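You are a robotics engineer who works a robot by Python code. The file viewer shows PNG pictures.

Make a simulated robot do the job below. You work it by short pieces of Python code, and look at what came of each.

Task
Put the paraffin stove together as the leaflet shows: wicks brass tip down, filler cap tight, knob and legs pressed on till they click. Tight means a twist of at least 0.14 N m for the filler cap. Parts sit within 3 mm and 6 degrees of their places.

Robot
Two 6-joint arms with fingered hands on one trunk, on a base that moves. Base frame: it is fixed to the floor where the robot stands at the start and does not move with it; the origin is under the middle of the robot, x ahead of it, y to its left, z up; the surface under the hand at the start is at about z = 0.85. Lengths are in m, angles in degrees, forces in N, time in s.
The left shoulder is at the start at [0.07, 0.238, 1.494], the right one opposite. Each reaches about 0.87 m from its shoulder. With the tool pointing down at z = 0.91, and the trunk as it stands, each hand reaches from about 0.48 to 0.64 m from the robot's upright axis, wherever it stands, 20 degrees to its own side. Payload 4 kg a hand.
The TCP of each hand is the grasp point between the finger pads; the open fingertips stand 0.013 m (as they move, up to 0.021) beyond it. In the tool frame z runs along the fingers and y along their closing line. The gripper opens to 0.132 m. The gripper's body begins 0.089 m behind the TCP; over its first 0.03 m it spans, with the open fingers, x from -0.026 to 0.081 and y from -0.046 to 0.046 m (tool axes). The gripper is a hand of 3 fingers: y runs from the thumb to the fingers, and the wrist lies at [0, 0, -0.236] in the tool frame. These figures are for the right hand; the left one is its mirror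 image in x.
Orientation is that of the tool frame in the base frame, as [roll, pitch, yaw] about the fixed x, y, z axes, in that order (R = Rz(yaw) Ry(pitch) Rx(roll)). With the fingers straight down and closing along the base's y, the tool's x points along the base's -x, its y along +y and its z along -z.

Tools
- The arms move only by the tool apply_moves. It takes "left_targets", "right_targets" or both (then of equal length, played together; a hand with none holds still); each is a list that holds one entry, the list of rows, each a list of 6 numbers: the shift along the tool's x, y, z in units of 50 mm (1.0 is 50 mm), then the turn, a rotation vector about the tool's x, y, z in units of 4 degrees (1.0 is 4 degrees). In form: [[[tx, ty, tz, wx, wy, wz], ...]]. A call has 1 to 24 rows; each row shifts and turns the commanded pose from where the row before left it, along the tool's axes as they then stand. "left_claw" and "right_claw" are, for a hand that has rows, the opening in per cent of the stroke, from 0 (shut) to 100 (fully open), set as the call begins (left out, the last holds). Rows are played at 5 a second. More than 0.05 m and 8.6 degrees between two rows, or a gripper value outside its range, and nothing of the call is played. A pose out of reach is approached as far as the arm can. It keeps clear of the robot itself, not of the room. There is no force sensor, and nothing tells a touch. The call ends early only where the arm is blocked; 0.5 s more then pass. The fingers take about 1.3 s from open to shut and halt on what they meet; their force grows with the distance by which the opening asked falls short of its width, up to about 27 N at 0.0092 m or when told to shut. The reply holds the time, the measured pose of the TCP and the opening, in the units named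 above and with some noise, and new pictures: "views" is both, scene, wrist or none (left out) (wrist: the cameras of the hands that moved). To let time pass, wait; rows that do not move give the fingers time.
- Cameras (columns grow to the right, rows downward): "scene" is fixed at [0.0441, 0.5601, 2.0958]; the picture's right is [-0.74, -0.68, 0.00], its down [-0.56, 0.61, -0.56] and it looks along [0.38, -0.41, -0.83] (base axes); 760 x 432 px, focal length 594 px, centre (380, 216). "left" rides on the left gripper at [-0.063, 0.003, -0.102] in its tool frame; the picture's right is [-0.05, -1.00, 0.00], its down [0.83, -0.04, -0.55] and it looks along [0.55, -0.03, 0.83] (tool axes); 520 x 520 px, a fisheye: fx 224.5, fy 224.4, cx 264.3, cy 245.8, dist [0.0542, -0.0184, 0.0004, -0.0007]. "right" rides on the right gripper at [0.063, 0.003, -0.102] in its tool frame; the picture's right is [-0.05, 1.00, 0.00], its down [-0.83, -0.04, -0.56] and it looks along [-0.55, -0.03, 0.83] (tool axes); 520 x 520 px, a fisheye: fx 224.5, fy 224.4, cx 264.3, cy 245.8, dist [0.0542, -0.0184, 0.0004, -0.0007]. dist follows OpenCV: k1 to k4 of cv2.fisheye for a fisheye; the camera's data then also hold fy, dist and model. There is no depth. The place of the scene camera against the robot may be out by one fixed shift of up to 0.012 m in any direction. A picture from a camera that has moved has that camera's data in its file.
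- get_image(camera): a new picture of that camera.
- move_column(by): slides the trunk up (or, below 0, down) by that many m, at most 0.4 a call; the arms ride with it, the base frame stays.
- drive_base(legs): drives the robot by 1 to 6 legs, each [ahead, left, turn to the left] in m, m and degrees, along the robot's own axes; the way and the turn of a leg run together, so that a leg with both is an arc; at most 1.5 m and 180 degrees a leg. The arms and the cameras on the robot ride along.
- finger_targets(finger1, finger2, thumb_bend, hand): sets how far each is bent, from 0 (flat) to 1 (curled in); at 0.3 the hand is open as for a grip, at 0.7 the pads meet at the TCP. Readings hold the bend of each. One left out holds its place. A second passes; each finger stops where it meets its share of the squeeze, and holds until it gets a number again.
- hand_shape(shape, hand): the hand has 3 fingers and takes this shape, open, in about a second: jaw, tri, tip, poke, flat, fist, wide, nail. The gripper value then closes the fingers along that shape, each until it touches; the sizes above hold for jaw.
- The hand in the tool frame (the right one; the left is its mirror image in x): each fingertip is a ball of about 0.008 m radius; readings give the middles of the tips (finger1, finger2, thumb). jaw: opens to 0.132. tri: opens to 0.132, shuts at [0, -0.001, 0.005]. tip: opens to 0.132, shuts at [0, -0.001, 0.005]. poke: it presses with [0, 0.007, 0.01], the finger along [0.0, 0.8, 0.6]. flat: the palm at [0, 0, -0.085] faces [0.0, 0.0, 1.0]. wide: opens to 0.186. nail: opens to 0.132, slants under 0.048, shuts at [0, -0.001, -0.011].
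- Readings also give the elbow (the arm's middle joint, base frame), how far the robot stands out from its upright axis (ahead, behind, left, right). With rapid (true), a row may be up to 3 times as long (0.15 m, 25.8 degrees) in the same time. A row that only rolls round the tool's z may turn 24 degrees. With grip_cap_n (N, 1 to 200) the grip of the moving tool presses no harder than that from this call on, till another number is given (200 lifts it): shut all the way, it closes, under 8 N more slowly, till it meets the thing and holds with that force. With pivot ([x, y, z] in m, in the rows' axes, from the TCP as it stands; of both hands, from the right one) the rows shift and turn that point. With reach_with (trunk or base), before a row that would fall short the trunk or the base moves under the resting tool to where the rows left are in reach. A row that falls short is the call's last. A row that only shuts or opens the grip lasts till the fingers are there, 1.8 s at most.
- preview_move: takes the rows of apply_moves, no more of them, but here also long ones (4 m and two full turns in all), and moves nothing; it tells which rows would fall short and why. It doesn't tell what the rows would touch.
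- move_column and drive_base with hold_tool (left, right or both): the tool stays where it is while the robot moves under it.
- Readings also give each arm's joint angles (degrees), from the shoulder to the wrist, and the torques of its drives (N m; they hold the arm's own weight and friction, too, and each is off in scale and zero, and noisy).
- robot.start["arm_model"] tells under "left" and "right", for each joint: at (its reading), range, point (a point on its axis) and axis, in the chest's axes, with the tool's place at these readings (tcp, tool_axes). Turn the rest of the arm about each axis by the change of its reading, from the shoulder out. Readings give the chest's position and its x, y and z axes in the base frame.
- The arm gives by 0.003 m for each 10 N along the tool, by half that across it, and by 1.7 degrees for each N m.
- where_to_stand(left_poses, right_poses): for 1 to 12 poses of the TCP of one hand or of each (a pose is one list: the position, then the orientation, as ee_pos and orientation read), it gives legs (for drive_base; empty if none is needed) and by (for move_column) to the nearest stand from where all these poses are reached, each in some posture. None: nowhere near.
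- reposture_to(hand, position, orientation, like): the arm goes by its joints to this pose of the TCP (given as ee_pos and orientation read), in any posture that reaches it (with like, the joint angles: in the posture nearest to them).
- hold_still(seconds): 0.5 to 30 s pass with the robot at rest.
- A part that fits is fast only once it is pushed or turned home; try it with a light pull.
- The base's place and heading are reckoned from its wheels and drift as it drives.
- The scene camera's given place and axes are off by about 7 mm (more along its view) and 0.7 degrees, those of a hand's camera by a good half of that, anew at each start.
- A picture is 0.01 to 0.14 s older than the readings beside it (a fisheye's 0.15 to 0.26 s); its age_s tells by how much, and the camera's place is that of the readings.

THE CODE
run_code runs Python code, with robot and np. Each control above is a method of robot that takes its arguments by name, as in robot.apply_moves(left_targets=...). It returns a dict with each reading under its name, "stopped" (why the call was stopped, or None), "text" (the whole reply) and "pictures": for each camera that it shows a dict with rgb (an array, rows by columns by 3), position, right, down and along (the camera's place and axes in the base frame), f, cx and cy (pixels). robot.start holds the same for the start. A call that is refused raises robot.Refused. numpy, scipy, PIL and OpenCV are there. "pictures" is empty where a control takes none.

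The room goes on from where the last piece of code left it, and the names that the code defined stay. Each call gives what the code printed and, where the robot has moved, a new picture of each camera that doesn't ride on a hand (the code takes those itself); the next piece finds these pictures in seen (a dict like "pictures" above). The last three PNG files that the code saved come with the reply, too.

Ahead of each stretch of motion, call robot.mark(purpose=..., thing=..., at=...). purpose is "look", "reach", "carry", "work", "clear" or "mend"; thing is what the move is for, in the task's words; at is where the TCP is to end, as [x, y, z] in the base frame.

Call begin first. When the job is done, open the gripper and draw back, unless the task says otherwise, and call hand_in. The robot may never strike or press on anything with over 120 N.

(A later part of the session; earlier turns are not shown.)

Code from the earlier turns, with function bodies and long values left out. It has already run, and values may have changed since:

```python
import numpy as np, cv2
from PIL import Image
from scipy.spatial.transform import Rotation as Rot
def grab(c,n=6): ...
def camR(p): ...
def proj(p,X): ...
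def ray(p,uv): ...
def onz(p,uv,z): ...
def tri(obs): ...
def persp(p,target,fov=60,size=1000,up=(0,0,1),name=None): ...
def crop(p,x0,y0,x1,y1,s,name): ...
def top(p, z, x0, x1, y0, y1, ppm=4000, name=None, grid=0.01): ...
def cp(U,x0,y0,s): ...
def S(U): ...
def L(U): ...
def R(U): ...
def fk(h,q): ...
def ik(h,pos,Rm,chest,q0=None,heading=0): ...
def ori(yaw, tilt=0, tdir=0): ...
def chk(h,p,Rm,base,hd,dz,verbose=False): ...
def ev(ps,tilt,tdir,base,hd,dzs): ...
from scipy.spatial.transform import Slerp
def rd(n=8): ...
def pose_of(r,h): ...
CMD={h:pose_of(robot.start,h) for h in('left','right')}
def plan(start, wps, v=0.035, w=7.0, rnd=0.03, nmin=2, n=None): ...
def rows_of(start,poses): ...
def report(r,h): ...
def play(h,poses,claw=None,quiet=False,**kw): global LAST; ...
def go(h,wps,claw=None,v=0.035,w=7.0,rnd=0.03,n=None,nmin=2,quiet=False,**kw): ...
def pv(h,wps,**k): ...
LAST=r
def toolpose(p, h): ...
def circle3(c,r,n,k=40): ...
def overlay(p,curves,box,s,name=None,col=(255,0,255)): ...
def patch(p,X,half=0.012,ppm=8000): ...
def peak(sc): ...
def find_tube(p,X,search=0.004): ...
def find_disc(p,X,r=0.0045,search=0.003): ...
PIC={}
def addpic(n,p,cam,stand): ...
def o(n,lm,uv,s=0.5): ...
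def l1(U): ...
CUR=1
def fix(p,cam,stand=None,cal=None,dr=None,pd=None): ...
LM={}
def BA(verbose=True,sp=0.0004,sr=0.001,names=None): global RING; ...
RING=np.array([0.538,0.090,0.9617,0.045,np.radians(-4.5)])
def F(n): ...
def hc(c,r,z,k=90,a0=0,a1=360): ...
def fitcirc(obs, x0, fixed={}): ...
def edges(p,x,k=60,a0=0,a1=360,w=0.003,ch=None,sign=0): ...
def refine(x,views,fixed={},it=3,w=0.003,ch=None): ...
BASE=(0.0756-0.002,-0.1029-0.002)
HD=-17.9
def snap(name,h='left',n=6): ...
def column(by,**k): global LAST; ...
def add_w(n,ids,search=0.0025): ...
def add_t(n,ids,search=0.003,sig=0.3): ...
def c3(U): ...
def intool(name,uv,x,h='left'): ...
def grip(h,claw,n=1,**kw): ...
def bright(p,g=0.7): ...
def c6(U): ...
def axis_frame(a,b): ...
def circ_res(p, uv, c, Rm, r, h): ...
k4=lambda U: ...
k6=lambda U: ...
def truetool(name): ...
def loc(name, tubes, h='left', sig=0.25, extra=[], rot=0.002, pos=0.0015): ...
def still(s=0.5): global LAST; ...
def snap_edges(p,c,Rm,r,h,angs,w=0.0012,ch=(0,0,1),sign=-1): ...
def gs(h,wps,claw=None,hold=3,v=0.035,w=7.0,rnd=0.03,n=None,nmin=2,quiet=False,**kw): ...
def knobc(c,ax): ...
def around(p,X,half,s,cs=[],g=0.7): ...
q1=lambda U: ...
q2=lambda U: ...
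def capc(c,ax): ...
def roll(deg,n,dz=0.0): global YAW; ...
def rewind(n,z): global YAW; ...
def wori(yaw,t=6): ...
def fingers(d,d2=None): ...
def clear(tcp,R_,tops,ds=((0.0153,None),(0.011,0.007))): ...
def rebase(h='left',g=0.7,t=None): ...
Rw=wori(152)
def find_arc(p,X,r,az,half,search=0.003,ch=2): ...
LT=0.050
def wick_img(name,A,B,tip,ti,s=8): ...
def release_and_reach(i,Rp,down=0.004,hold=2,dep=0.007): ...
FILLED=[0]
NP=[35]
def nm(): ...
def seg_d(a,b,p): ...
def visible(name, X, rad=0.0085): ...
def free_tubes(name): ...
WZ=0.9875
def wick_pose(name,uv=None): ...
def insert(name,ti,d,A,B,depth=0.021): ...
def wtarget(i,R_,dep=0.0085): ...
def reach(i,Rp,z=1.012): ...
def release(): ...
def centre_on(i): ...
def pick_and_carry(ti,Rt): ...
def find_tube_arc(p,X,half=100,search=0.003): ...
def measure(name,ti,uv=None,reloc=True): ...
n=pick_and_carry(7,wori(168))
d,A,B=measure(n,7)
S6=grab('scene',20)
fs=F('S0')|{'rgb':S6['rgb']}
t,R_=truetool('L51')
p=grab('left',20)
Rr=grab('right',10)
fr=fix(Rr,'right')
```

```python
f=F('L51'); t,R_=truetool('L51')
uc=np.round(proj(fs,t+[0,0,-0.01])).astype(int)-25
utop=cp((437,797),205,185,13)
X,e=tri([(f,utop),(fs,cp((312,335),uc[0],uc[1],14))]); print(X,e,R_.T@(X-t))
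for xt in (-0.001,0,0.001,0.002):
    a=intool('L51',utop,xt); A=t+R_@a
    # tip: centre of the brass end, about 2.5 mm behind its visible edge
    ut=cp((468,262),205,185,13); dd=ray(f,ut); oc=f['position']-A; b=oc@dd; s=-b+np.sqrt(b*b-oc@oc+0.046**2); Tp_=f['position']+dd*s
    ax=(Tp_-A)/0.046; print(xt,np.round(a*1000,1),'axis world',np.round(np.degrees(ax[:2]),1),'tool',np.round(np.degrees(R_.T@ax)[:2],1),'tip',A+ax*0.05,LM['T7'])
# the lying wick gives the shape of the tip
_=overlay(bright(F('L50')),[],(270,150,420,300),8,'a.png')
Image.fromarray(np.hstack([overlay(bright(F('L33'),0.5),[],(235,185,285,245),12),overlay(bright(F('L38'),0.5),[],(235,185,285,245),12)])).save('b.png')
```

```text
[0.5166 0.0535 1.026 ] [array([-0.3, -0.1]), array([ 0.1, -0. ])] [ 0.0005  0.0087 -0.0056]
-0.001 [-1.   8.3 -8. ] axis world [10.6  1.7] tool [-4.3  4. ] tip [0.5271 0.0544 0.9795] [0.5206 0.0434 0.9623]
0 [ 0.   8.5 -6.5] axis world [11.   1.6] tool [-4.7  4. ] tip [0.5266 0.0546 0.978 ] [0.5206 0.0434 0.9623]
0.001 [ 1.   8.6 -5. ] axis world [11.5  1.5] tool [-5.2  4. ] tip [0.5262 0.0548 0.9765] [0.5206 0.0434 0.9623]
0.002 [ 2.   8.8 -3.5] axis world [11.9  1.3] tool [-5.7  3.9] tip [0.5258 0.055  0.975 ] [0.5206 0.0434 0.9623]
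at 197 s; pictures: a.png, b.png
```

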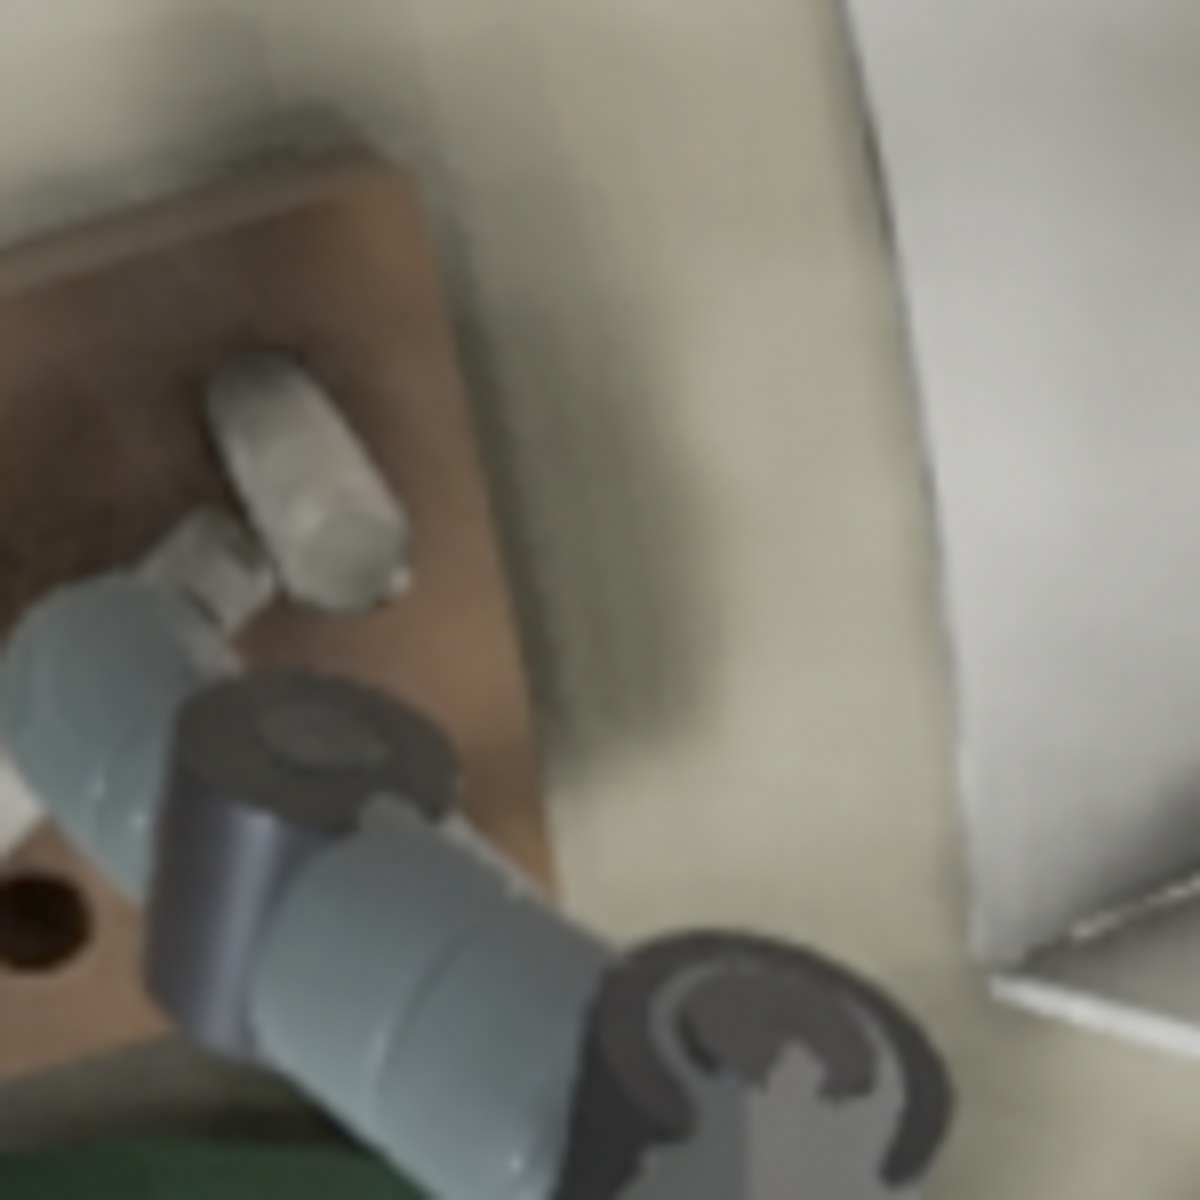

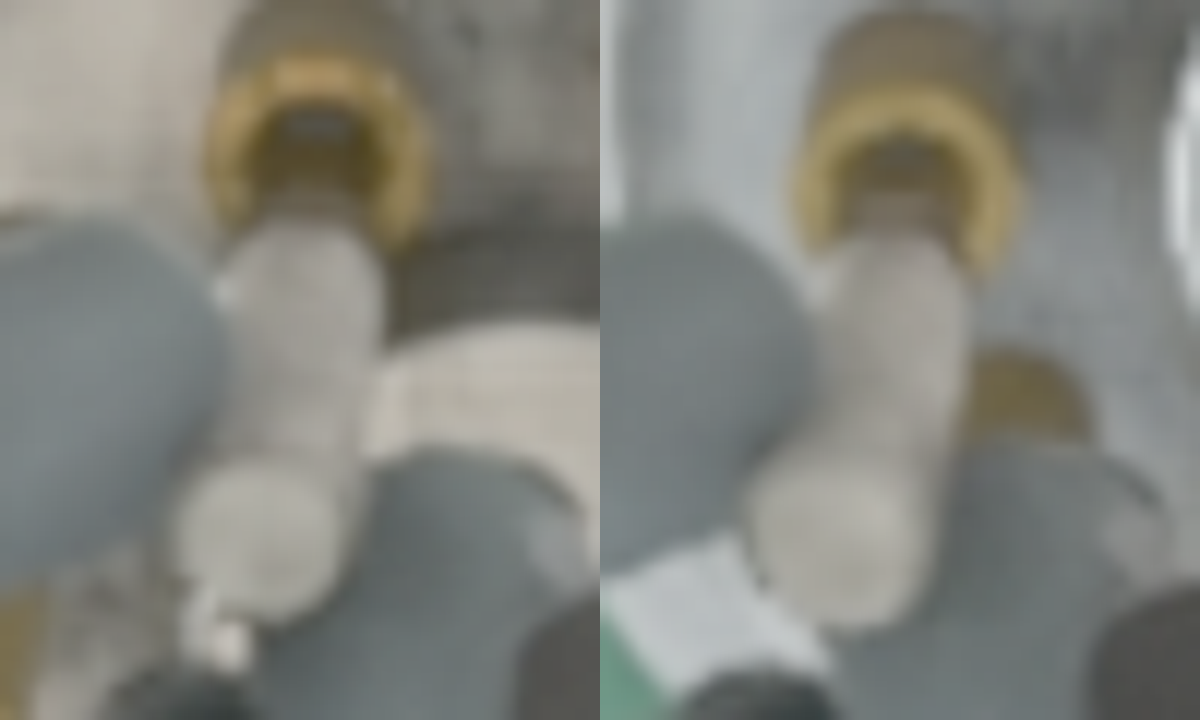

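```python
def wedged(name,utop,uapex,xt=0.0005):
    f=F(name); t,R_=truetool(name); A=t+R_@intool(name,np.array(utop,float),xt)
    dd=ray(f,np.array(uapex,float)+[-0.4,5.3]); oc=f['position']-A; b=oc@dd; s=-b+np.sqrt(b*b-oc@oc+0.046**2); ax=(f['position']+dd*s-A)/0.046
    print('top',A,'lean deg',np.round(np.degrees(ax[:2]),1),'tip',A+ax*LT); return A,ax,A+ax*LT
A,ax,tip=wedged('L51',utop,(240.7,202.4))
robot.mark(purpose='mend',thing='wick',at=[0.52,0.034,0.99])
rebase(g=0.9,t=t)
Q=Rot.from_rotvec(np.cross(ax,[0,0,-1.])*0.8).as_matrix(); R1=Q@CMD['left'][1]
tg=LM['T7']+[0,0,0.005]-Q@(tip-t)
print(chk('left',tg,R1,BASE,HD,0)); pv('left',[(tg,R1)],v=0.006,w=2)
r=gs('left',[(tg,R1)],v=0.006,w=2.0,hold=3); print(r['left_fingertips'])
n=nm(); snap(n,n=12); p0=fix(*PIC[n]); X,s=find_tube_arc(p0,LM['T7'],half=70); print(X-LM['T7'],s)
Image.fromarray(np.hstack([overlay(bright(F('L51'),0.55),[],(215,185,285,265),10),overlay(bright(F(n),0.55),[hc(LM['T7'],0.007,RING[2],24)],(215,185,285,265),10)])).save('a.png')
_=overlay(bright(F(n)),[hc(LM['T%d'%i],0.007,RING[2],24) for i in range(10)],(110,90,380,300),4,'b.png')
```

```text
top [0.5166 0.0534 1.0262] lean deg [8.5 2.3] tip [0.524  0.0554 0.9768]
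(np.float64(7.590693167159614), array([  -5.5921,   11.4772,    0.    ,  113.7428,   15.4344, -107.4093,  101.9328]), array([0.2337, 0.1609, 1.1793]))
every row is in reach
left fingertips at the last pose, as now bent (base frame): [[0.531, 0.035, 1.006], [0.508, 0.04, 1.006], [0.518, 0.03, 1.008]]
left t 198.4 pos [0.5188 0.0336 1.0108] err mm [ 1.1 -0.6 -1.3] rot [-0.1 -0.3 -0.2] w 0.0 stop None
[[-0.0123, 0.0036, 0.0044], [0.0123, 0.0042, 0.0042], [0.0002, -0.0026, 0.0024]]
L52 tool by cam [0.5176 0.0342 1.0099] err mm [-0.1 -0.  -2.2] rot [-0.17 -0.45 -0.14]
[-0.0004  0.0001  0.    ] 22.996488571166992
at 198 s; pictures: scene, a.png, b.png
```

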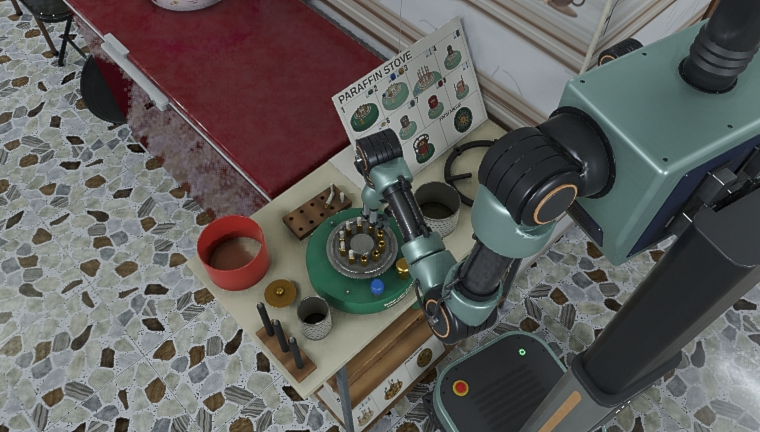

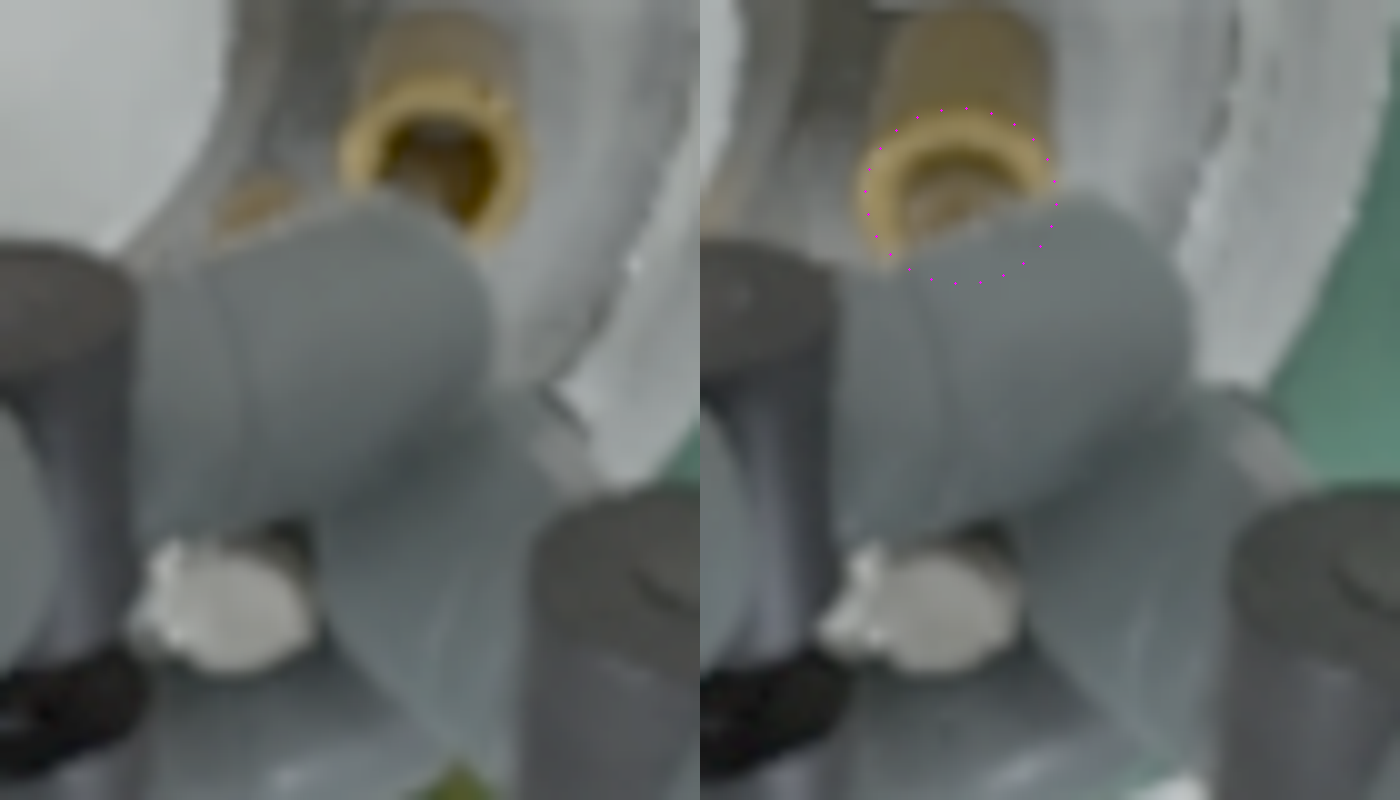

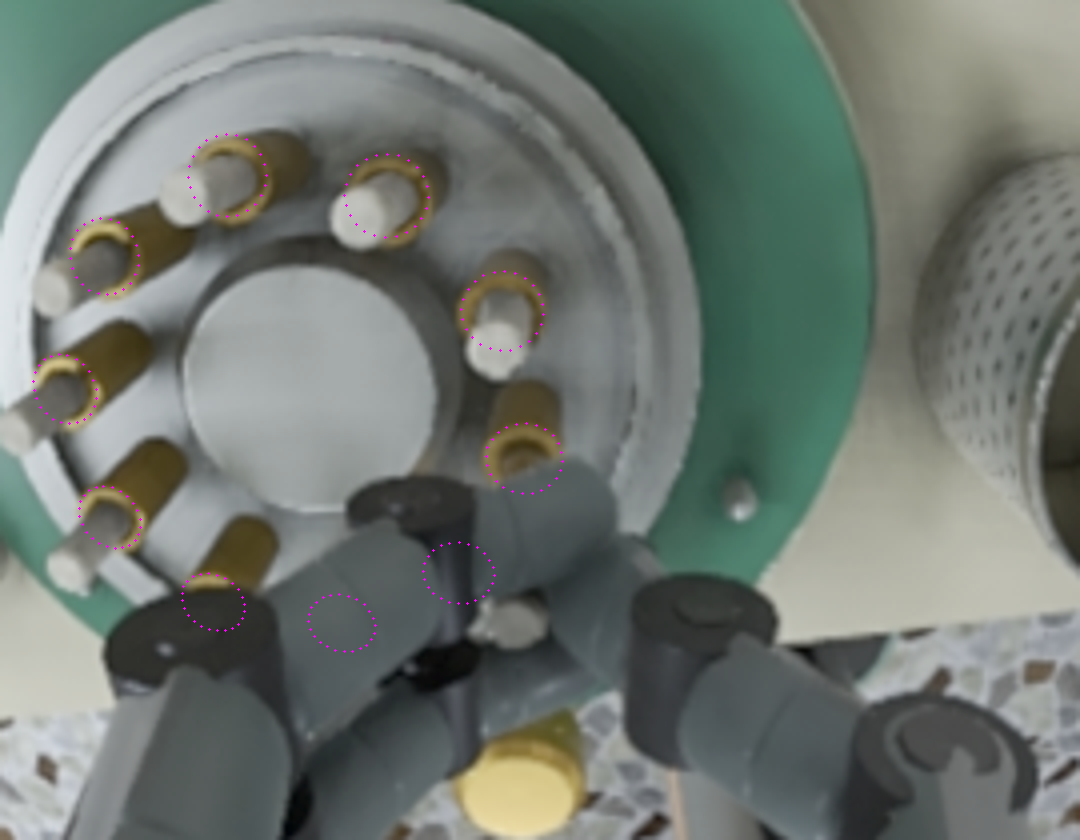

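```python
p0=CMD['left'][0].copy()
r=gs('left',[(p0+[0.0002,0,-0.022],None)],v=0.006,hold=3); print(r['left_fingertips'],r['left_joint torques'])
n=nm(); snap(n,n=8)
Image.fromarray(np.hstack([overlay(bright(F('L52'),0.55),[],(215,185,285,265),10),overlay(bright(F(n),0.55),[hc(LM['T7'],0.007,RING[2],24)],(215,185,285,265),10)])).save('a.png')
```

```text
left t 200.2 pos [0.5181 0.0323 0.9885] err mm [ 0.2 -1.9 -1.6] rot [-0.1 -0.2 -0.1] w 0.0 stop None
[[-0.0123, 0.0036, 0.0044], [0.0123, 0.0042, 0.0042], [-0.0007, -0.0033, 0.0034]] [6.09, 2.06, 0.18, 5.55, 0.07, -0.07, 0.07]
L53 tool by cam [0.5199 0.0332 0.9905] err mm [ 2.  -1.   0.4] rot [-0.04 -0.26 -0.15]
at 200 s; pictures: scene, a.png
```

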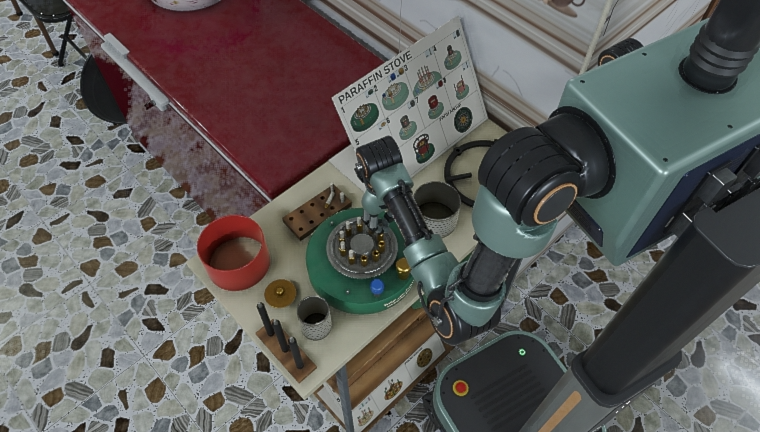

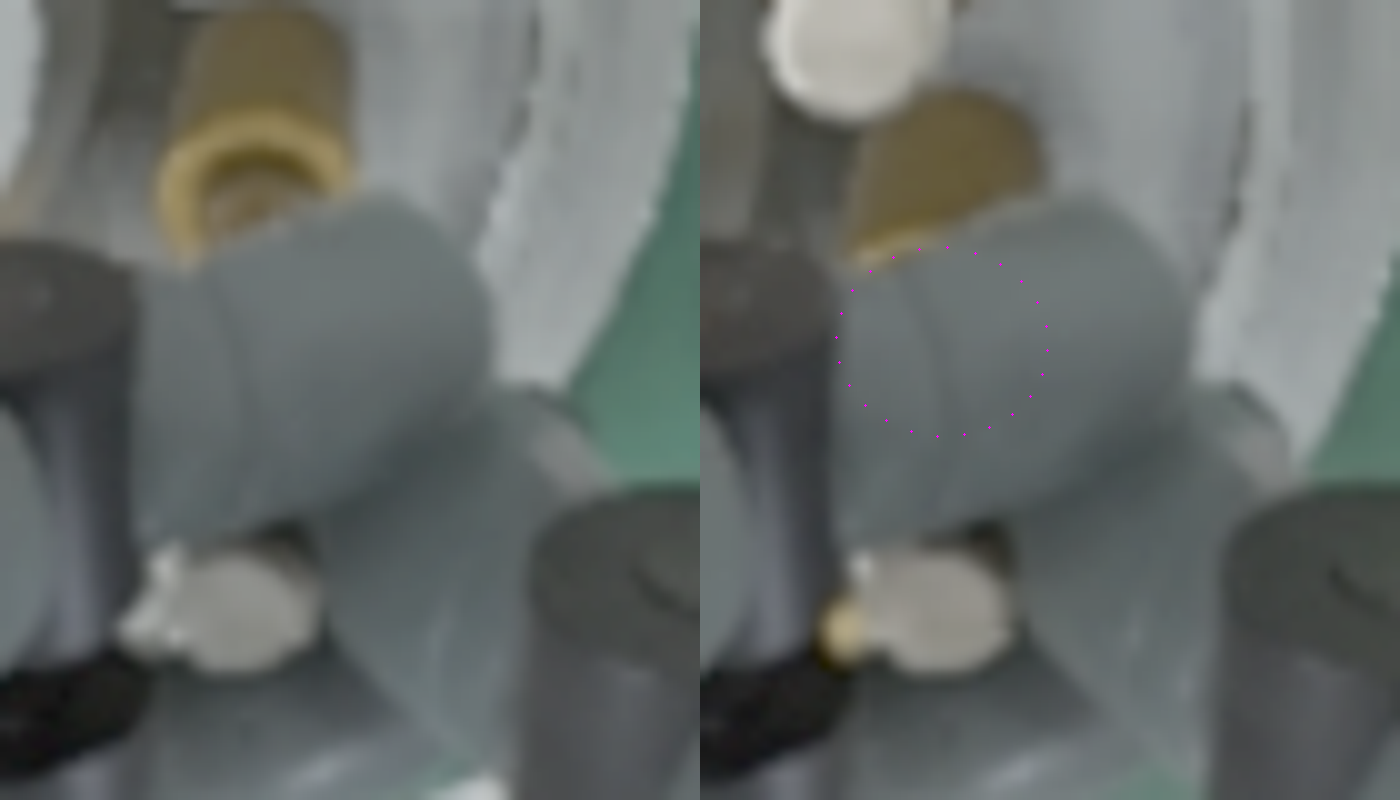

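```python
robot.mark(purpose='clear',thing='wick',at=(CMD['left'][0]+[0,0.006,0.03]).tolist())
p0,R0_=CMD['left']; yv=R0_[:,1]
r=play('left',[(p0+yv*s,R0_) for s in (0,0,0.002,0.005,0.007,0.007,0.007,0.007)],claw=13); print(r['left_fingertips'])
n=nm(); snap(n,n=6)
_=overlay(bright(F(n),0.6),[hc(LM['T7'],0.007,RING[2],24),hc(LM['T7'],0.0045,0.9865,16)],(205,170,305,270),7,'a.png')
```

```text
left t 202.5 pos [0.5198 0.0407 0.9881] err mm [ 0.4 -0.3 -1.6] rot [-0.1 -0.2 -0.1] w 0.0172 stop None
[[-0.0116, 0.0163, 0.0058], [0.0119, 0.0176, 0.0053], [-0.0001, -0.0184, 0.0044]]
L54 tool by cam [0.5202 0.0396 0.9882] err mm [ 0.8 -1.4 -1.5] rot [-0.11 -0.28 -0.03]
at 203 s; pictures: scene, a.png
```

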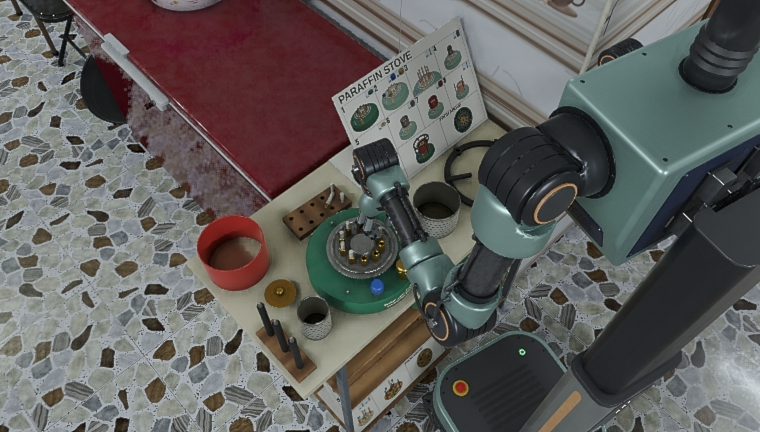

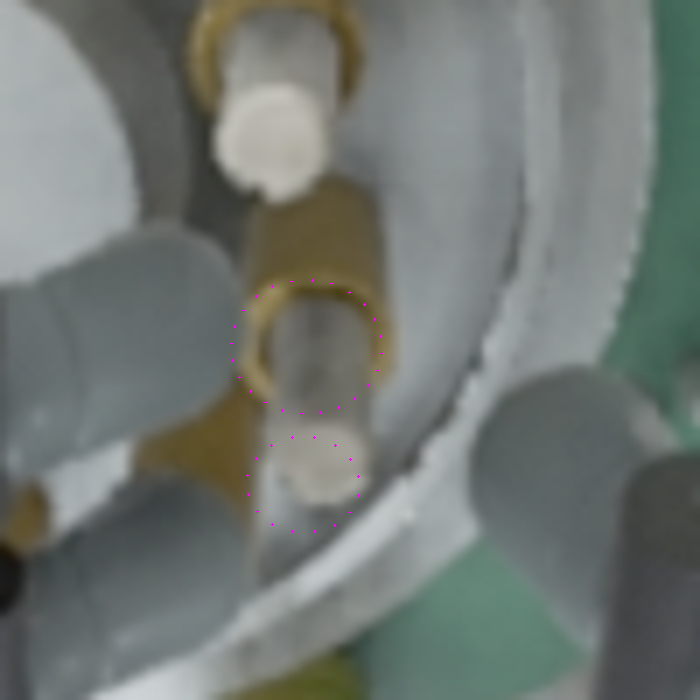

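```python
FILLED.append(7); GP=np.array([-0.0055,0.0005,0.0045]); WZ=0.985
def pick_and_carry(ti,Rt,capn=3):
    r=grip('left',0,quiet=True,grip_cap_n=capn); print('grip',r['left_fingertips'],r['clock'])
    if r['left_fingertips'][0][1]-r['left_fingertips'][2][1]>0.0225:
        r=grip('left',0,n=2,quiet=True); print('grip',r['left_fingertips'],r['clock'])
    T=LM['T%d'%ti]; robot.mark(purpose='carry',thing='wick',at=(np.r_[T[:2],0.985]-Rt@GP).tolist())
    p0=CMD['left'][0].copy(); R0_=CMD['left'][1]; hov=np.r_[T[:2],T[2]+0.042+0.011]-Rt@GP
    u=(p0-hov)[:2]; u/=np.linalg.norm(u)
    free=all(seg_d(T[:2],T[:2]+u*0.12,LM['T%d'%j][:2])>0.02 for j in FILLED)
    zt=hov[2]+0.004 if free else 1.044
    xv=0.665; via=np.array([xv,p0[1]+(hov[1]-p0[1])*(xv-p0[0])/(hov[0]-p0[0]),zt])
    Rm=Slerp([0,1],Rot.from_matrix([R0_,Rt]))(0.3).as_matrix()
    wp=[(p0+[0,0,0.08],R0_),(via,Rm)]+([] if free else [(np.r_[hov[:2],zt],Rt)])+[(hov,Rt)]
    ps=[(p0+[0,0,z],R0_) for z in (0,0.001,0.005,0.012)]; ps+=plan(ps[-1],wp,v=0.034,rnd=0.03 if free else 0.02); ps+=[ps[-1]]*3
    r=play('left',ps,quiet=True); report(r,'left'); print(r['left_fingertips'])
    n=nm(); snap(n); return n
rebase(g=0.5)
reach(0,wori(174)); centre_on(0)
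n=pick_and_carry(6,wori(160)); d,A,B=measure(n,6)
```

```text
left t 205.4 pos [ 0.6852 -0.0049  0.8956] err mm [ 0.4 -1.5 -0.8] rot [-0.  -0.1 -0.3] w 0.0152 stop None
wick 0 off the pinch point mm [ 0.5 -0.  -0. ] score 47 z 0.8947
grip [[-0.0122, 0.0104, 0.0059], [0.012, 0.006, 0.0053], [-0.0002, -0.0092, 0.0033]] 206.5
left t 210.7 pos [0.4941 0.0615 1.0196] err mm [ 0.6 -1.2  0.4] rot [-0.3 -0.1  0.1] w 0.0 stop None
[[-0.0122, 0.0104, 0.0059], [0.0118, 0.0048, 0.0037], [-0.0002, -0.0092, 0.0033]]
L56 tool by cam [0.4949 0.0611 1.0199] err mm [ 1.4 -1.6  0.7] rot [-0.26 -0.12 -0.03]
tubes used []
L56 pose fix mm [-1.4  0.4  0.4] deg [0.01 0.02 0.  ] res px [0.03]
L56 top in tool [-5.1  0.9 -3.6] white end off mm [ 0.1 -0.7] scores 35 36
to go mm [  0.9   1.4 -12.1]
at 211 s; pictures: scene, a.png
```

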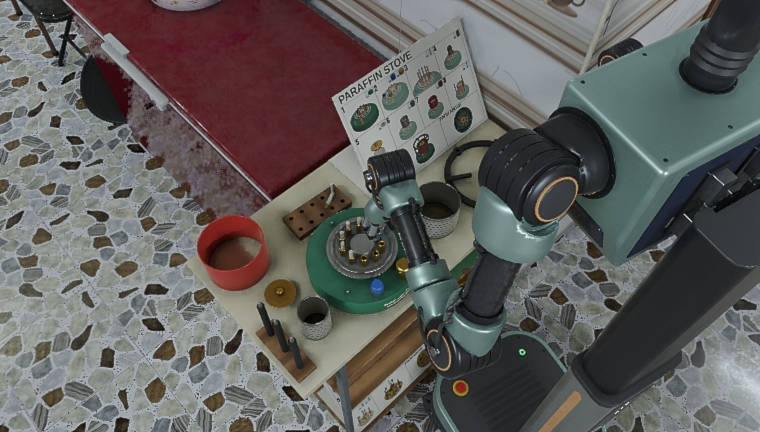

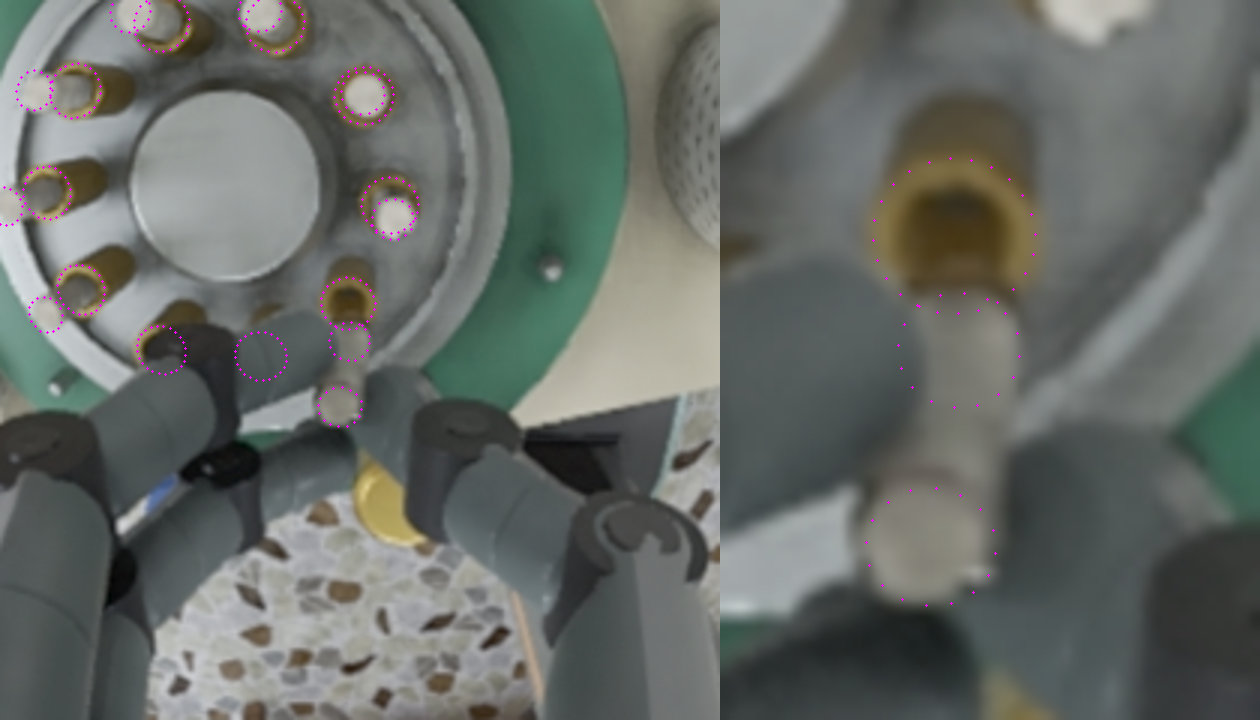

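```python
def ikall(h,p,Rm,base,hd,dz):
    out=[]
    for q0 in ([0,20,0,90,10,-60,90],[0,20,0,90,170,60,-90],[-20,20,0,90,-60,-30,150],[-20,20,0,90,90,-30,0],[0,20,0,60,-120,40,-120]):
        q0=np.array(q0,float)
        if h=='right': q0[[4,6]]*=-1
        q,e,el=ik(h,p,Rm,np.array([base[0]+0.005,base[1],1.494+dz]),q0=q0,heading=hd)
        if e<0.5 and not any(np.abs(q-a).max()<2 for a,_ in out): out.append((q,el))
    return out
for ti,psis in ((4,(-25,-40,-55)),(5,(-4,-20))):
    for psi in psis:
        for tl in (90,80):
          for dz in (0,-0.1):
            Rm=ori(180+psi,tl,psi); p=np.r_[LM['T%d'%ti][:2],0.995]
            print(ti,psi,tl,dz,[(np.round(q).tolist(),np.round(el,2).tolist()) for q,el in ikall('left',p,Rm,BASE,HD,dz)][:2])
```

```text
4 -25 90 0 [([-39.0, 19.0, 0.0, 82.0, 7.0, 46.0, 100.0], [0.09, 0.25, 1.24])]
4 -25 90 -0.1 [([-53.0, 31.0, 0.0, 108.0, 31.0, 37.0, 84.0], [0.08, 0.32, 1.2]), ([-53.0, 31.0, 0.0, 108.0, -149.0, -37.0, -96.0], [0.08, 0.32, 1.2])]
4 -25 80 0 [([-44.0, 23.0, 0.0, 94.0, 12.0, 31.0, 98.0], [0.08, 0.28, 1.26])]
4 -25 80 -0.1 [([-58.0, 40.0, 0.0, 117.0, 54.0, 28.0, 66.0], [0.09, 0.35, 1.24]), ([-58.0, 40.0, 0.0, 117.0, -126.0, -28.0, -114.0], [0.09, 0.35, 1.24])]
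4 -40 90 0 [([-35.0, 27.0, 0.0, 76.0, -7.0, 54.0, 116.0], [0.13, 0.28, 1.24])]
4 -40 90 -0.1 [([-52.0, 42.0, 0.0, 102.0, 18.0, 43.0, 102.0], [0.12, 0.36, 1.22]), ([-51.0, 42.0, 0.0, 102.0, -162.0, -43.0, -78.0], [0.12, 0.36, 1.22])]
4 -40 80 0 [([-41.0, 32.0, 0.0, 88.0, -6.0, 39.0, 118.0], [0.12, 0.31, 1.27])]
4 -40 80 -0.1 [([-59.0, 54.0, 0.0, 111.0, 37.0, 33.0, 88.0], [0.15, 0.39, 1.27]), ([-59.0, 54.0, 0.0, 111.0, -143.0, -33.0, -92.0], [0.15, 0.39, 1.27])]
4 -55 90 0 [([-28.0, 31.0, 0.0, 67.0, -20.0, 66.0, 127.0], [0.17, 0.29, 1.24]), ([-28.0, 31.0, 0.0, 67.0, 160.0, -66.0, -53.0], [0.17, 0.29, 1.24])]
4 -55 90 -0.1 [([-47.0, 49.0, 0.0, 94.0, 3.0, 52.0, 120.0], [0.16, 0.37, 1.23])]
4 -55 80 0 [([-36.0, 37.0, 0.0, 80.0, -22.0, 51.0, 132.0], [0.15, 0.32, 1.27]), ([-36.0, 37.0, 0.0, 80.0, 158.0, -51.0, -48.0], [0.15, 0.32, 1.27])]
4 -55 80 -0.1 [([-56.0, 61.0, 0.0, 103.0, 17.0, 41.0, 110.0], [0.19, 0.4, 1.28]), ([-56.0, 61.0, 0.0, 103.0, -163.0, -41.0, -70.0], [0.19, 0.4, 1.28])]
5 -4 90 0 [([-39.0, 3.0, 0.0, 87.0, 23.0, 43.0, 75.0], [0.05, 0.17, 1.23]), ([-39.0, 3.0, 0.0, 87.0, -157.0, -43.0, -105.0], [0.05, 0.17, 1.23])]
5 -4 90 -0.1 [([-50.0, 4.0, 0.0, 113.0, 35.0, 31.0, 62.0], [0.01, 0.19, 1.17]), ([-50.0, 4.0, 0.0, 113.0, -145.0, -31.0, -118.0], [0.01, 0.19, 1.17])]
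5 -4 80 0 [([-44.0, 3.0, 0.0, 98.0, 34.0, 28.0, 65.0], [0.03, 0.18, 1.24]), ([-44.0, 3.0, 0.0, 98.0, -146.0, -28.0, -115.0], [0.03, 0.18, 1.24])]
5 -4 80 -0.1 [([-54.0, 6.0, 0.0, 122.0, 61.0, 20.0, 38.0], [-0.0, 0.2, 1.18]), ([-54.0, 6.0, 0.0, 122.0, -119.0, -20.0, -142.0], [-0.0, 0.2, 1.18])]
5 -20 90 0 [([-39.0, 13.0, 0.0, 85.0, 9.0, 44.0, 94.0], [0.07, 0.22, 1.23])]
5 -20 90 -0.1 [([-52.0, 21.0, 0.0, 111.0, 27.0, 33.0, 80.0], [0.04, 0.27, 1.19]), ([-52.0, 21.0, 0.0, 111.0, -153.0, -33.0, -100.0], [0.04, 0.27, 1.19])]
5 -20 80 0 [([-45.0, 15.0, 0.0, 97.0, 14.0, 28.0, 90.0], [0.05, 0.24, 1.25])]
5 -20 80 -0.1 [([-56.0, 26.0, 0.0, 120.0, 51.0, 21.0, 59.0], [0.05, 0.3, 1.21]), ([-56.0, 26.0, 0.0, 120.0, -129.0, -21.0, -121.0], [0.05, 0.3, 1.21])]
at 211 s; pictures: none, as the robot has not moved
```

```python
insert(n,6,d,A,B,depth=0.020)
release(); reach(5,wori(177)); centre_on(5); nW5='L%d'%NP[0]
n=pick_and_carry(5,wori(152)); d,A,B=measure(n,5)
```

```text
inserted 6 top moved in hand mm 0.4 score 35 top z 0.9915 top off axis [1.  0.8]
left t 217.1 pos [ 0.7244 -0.0102  0.8954] err mm [ 0.2 -1.8 -1. ] rot [-0.  -0.3 -0.4] w 0.0139 stop None
wick 5 off the pinch point mm [ 0.8  1.  -0.1] score 54 z 0.8958
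grip [[-0.0123, 0.0104, 0.0052], [0.0109, 0.0057, 0.0054], [0.0006, -0.0099, 0.0034]] 218.6
left t 223.0 pos [0.4871 0.0905 1.0181] err mm [ 0.1  0.1 -1.1] rot [-0.1 -0.2 -0.2] w 0.0019 stop None
[[-0.0123, 0.0104, 0.0052], [0.012, 0.006, 0.0039], [0.0001, -0.0094, 0.0046]]
L59 tool by cam [0.4886 0.0904 1.0174] err mm [ 1.5 -0.1 -1.9] rot [-0.1  -0.24 -0.23]
tubes used []
L59 pose fix mm [-1.1  0.3  0.3] deg [0.01 0.02 0.  ] res px [0.02]
L59 top in tool [-4.8  0.8 -3.6] white end off mm [ 0.4 -0.9] scores 61 33
to go mm [ 0.3  0.1 -9.5]
at 223 s; pictures: scene, b.png, a.png
```

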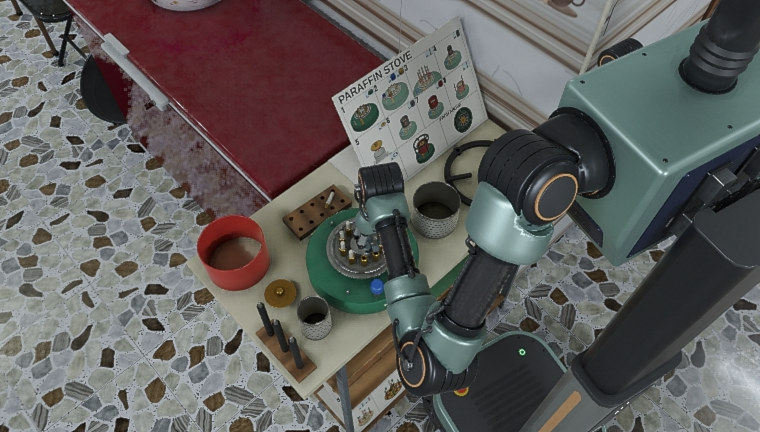

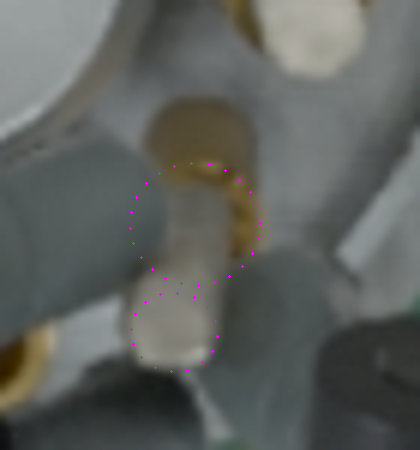

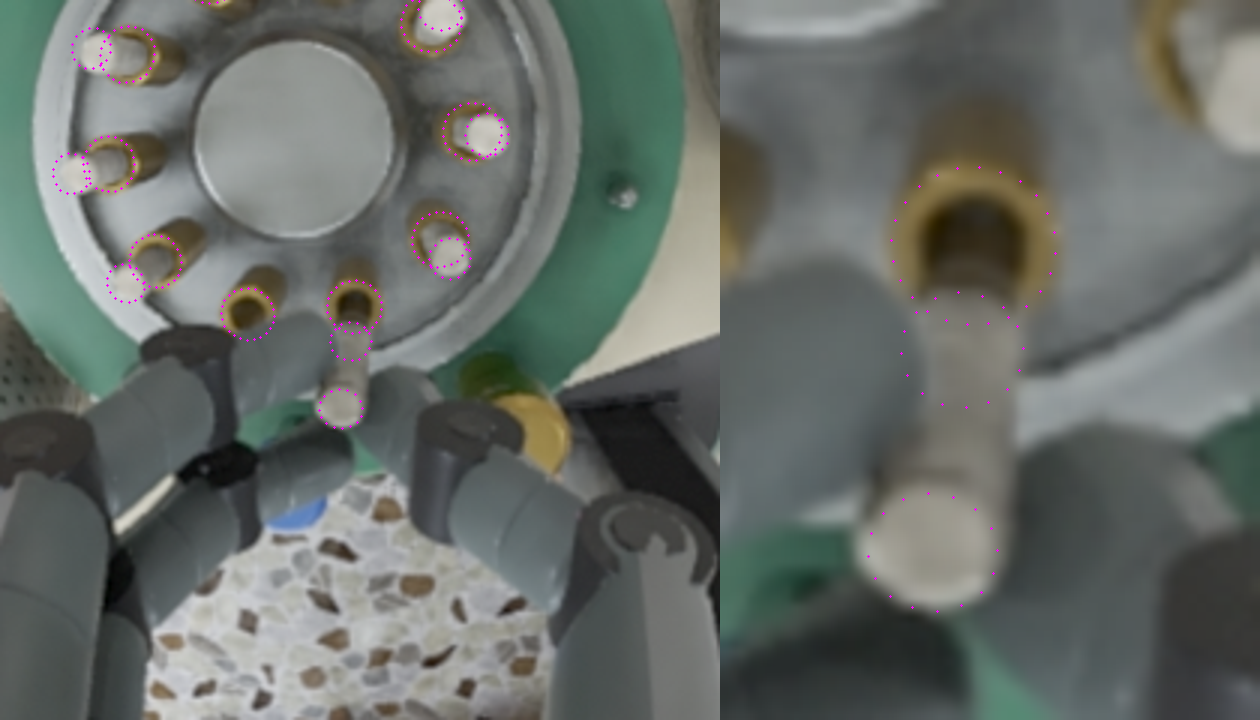

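```python
insert(n,5,d,A,B,depth=0.020); release()
report(LAST,'left')
```

```text
inserted 5 top moved in hand mm 0.3 score 51 top z 0.9936 top off axis [0.6 0.5]
left t 225.9 pos [0.4892 0.0908 0.9898] err mm [1.4 0.4 1.3] rot [-0.1 -0.2 -0.2] w 0.0151 stop None
at 226 s; pictures: scene, b.png
```

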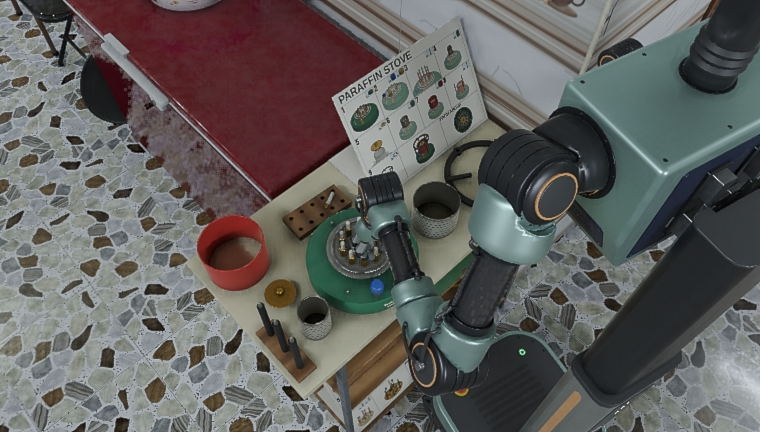

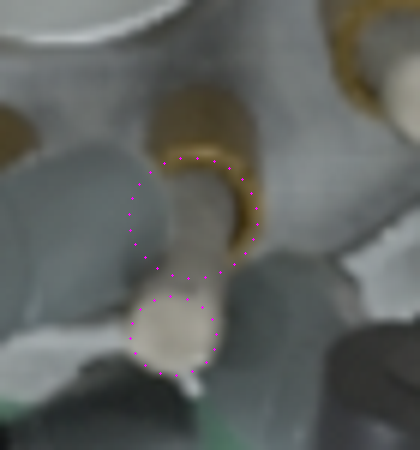

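```python
n=nm(); f=snap(n); print(n, list(PIC)[-8:])
Image.fromarray(bright(f)['rgb']).resize((1040,1040),Image.BICUBIC).save('a.png')
s=grab('scene',8); addpic('S5',s,'scene',CUR); crop(s,270,170,370,250,10,'b.png')
print({k:np.round(v,4) for k,v in LM.items()})
```

```text
L61 tool by cam [0.489  0.0902 0.9896] err mm [ 1.2 -0.2  1.1] rot [-0.09 -0.16 -0.13]
L61 ['L54', 'L55', 'L56', 'L57', 'L58', 'L59', 'L60', 'L61']
{'W0': array([ 0.6907, -0.0035,  0.9006]), 'W1': array([0.6948, 0.0282, 0.9009]), 'W2': array([0.6987, 0.06  , 0.9008]), 'W3': array([0.7028, 0.0917, 0.9013]), 'W4': array([0.706 , 0.1235, 0.9007]), 'W5': array([ 0.7302, -0.0082,  0.9008]), 'W6': array([0.7342, 0.0233, 0.9008]), 'W7': array([0.7382, 0.0553, 0.9008]), 'W8': array([0.7421, 0.0871, 0.9005]), 'W9': array([0.7458, 0.1187, 0.901 ]), 'cap': array([0.7663, 0.1767, 0.8714]), 'knob': array([0.7928, 0.1231, 0.8658]), 'neck': array([0.4317, 0.0642, 0.9445]), 'spindle': array([0.4423, 0.1376, 0.9423]), 'sprk': array([0.6195, 0.2696, 0.875 ]), 'studA': array([0.6422, 0.0778, 0.9138]), 'studB': array([0.491 , 0.1793, 0.9151]), 'studC': array([ 0.4786, -0.0014,  0.9147]), 'T0': array([0.5822, 0.0821, 0.9623]), 'T1': array([0.5754, 0.109 , 0.9623]), 'T2': array([0.554 , 0.1268, 0.9623]), 'T3': array([0.5263, 0.1287, 0.9623]), 'T4': array([0.5028, 0.1139, 0.9623]), 'T5': array([0.4925, 0.0881, 0.9623]), 'T6': array([0.4993, 0.0612, 0.9623]), 'T7': array([0.5206, 0.0434, 0.9623]), 'T8': array([0.5483, 0.0415, 0.9623]), 'T9': array([0.5718, 0.0563, 0.9623]), 'post': array([0.4431, 0.1373, 0.9312])}
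at 226 s; pictures: a.png, b.png
```

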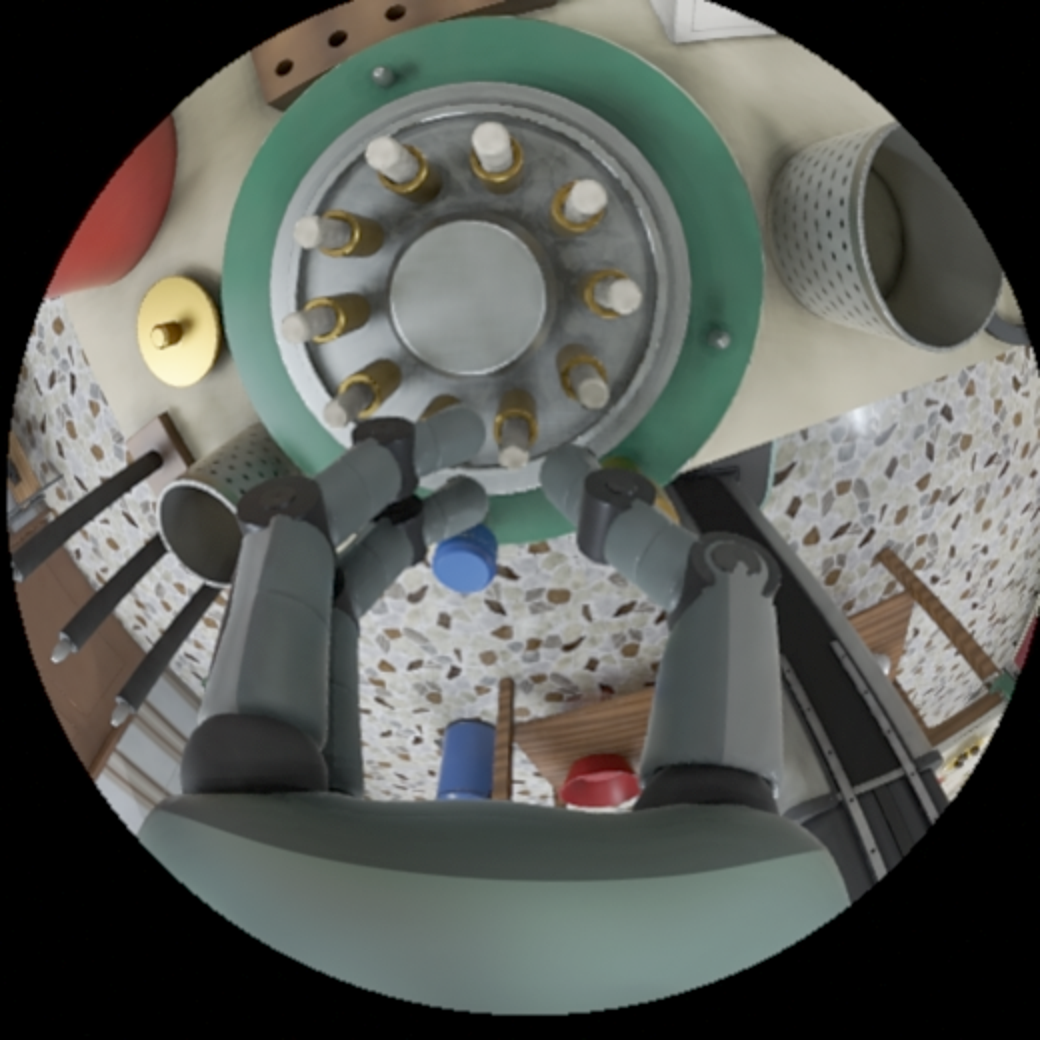

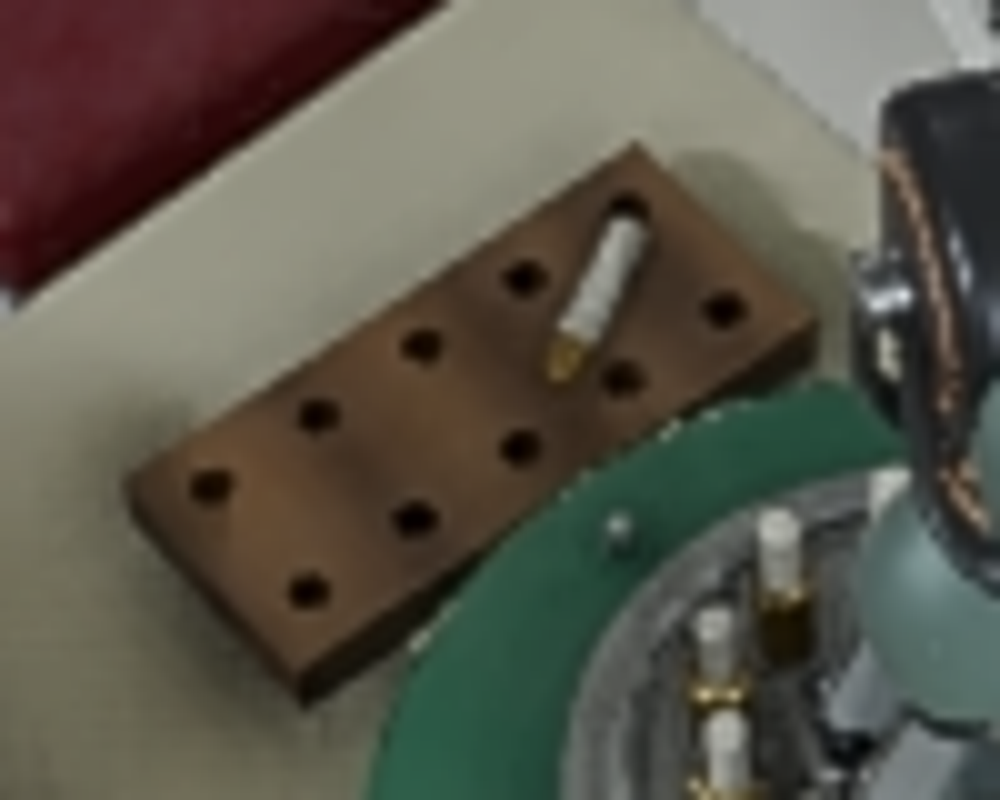

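```python
S=F('S5')
holes={5:(627,208),6:(523,278),7:(422,345),8:(317,415),9:(211,486),0:(724,309),1:(622,378),2:(519,448),3:(415,520),4:(309,592)}
cv=lambda u:(np.array(u,float)+0.5)/10-0.5+[270,170]
E=np.array([onz(S,cv(u),0.868)[:2]-LM['W%d'%i][:2] for i,u in holes.items()]); print(np.round(E*1000,1)); off=E.mean(0)
tipS=onz(S,cv((556,382)),0.8725); endS=onz(S,cv((631,222)),0.8725); tipS[:2]-=off; endS[:2]-=off
print(tipS,endS,np.linalg.norm(tipS-endS),np.degrees(np.arctan2(*(tipS-endS)[1::-1])))
print(nW5 if 'nW5' in globals() else None)
ims=[top(bright(F(k)),0.8725,0.66,0.78,-0.06,0.08,4000) for k in ['L57','L58']]
Image.fromarray(np.hstack(ims)).save('a.png')
print(LAST['text'])
```

```text
[[ 3.1 -1.9]
 [ 2.8 -0.5]
 [ 2.6 -1.1]
 [ 2.5 -0.9]
 [ 2.4 -0.5]
 [ 2.6 -1.1]
 [ 2.4 -0.8]
 [ 2.3 -0.8]
 [ 1.7 -0.5]
 [ 2.2 -0.6]]
[0.7034 0.0421 0.8725] [ 0.7244 -0.0048  0.8725] 0.05136378092349047 114.13810122753245
L58
clock: 225.9
left_ee_pos: [0.4892, 0.0908, 0.9898]
left_orientation: [180.0, 6.2, 151.8]
left_width: 0.0151
left_shape: tip
left_bend: [0.65, 0.66, 0.65]
left_fingertips: [[-0.0119, 0.0168, 0.006], [0.0119, 0.0159, 0.0047], [0.0003, -0.0176, 0.0035]]
left_joint angles: [-20.8, 25.1, 0.0, 121.1, 23.3, -91.4, 92.5]
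left_joint torques: [3.07, 4.54, 0.31, 5.21, -0.06, 0.07, 0.02]
left_elbow: [0.1846, 0.2552, 1.2112]
right_ee_pos: [0.3156, -0.4545, 1.0205]
right_orientation: [179.9, 0.2, 162.0]
right_width: 0.1319
right_shape: jaw
right_bend: [0.3, 0.3, 0.3]
right_fingertips: [[0.0119, 0.0737, 0.0048], [-0.0119, 0.0735, 0.0053], [0.0006, -0.075, 0.0042]]
right_joint angles: [-12.3, 7.6, 0.0, 123.0, 8.0, -110.2, -85.6]
right_joint torques: [5.51, 0.3, 1.54, 8.42, -0.11, 0.0, 0.28]
right_elbow: [0.0201, -0.3776, 1.174]
left joints allow a turn about the tool's z of: [260.0, -80.0]
trunk travel left (down, up): [-0.94, 0.0]
robot x, y, heading: [0.0756, -0.1028, -17.9]
stands out: [0.407, 0.266, 0.443, 0.346]
chest position: [0.0766, -0.1027, 1.4907]
chest axes: [[0.9512, -0.3086, -0.001], [0.3086, 0.9512, -0.0003], [0.001, 0.0, 1.0]]
at 226 s; pictures: a.png
```

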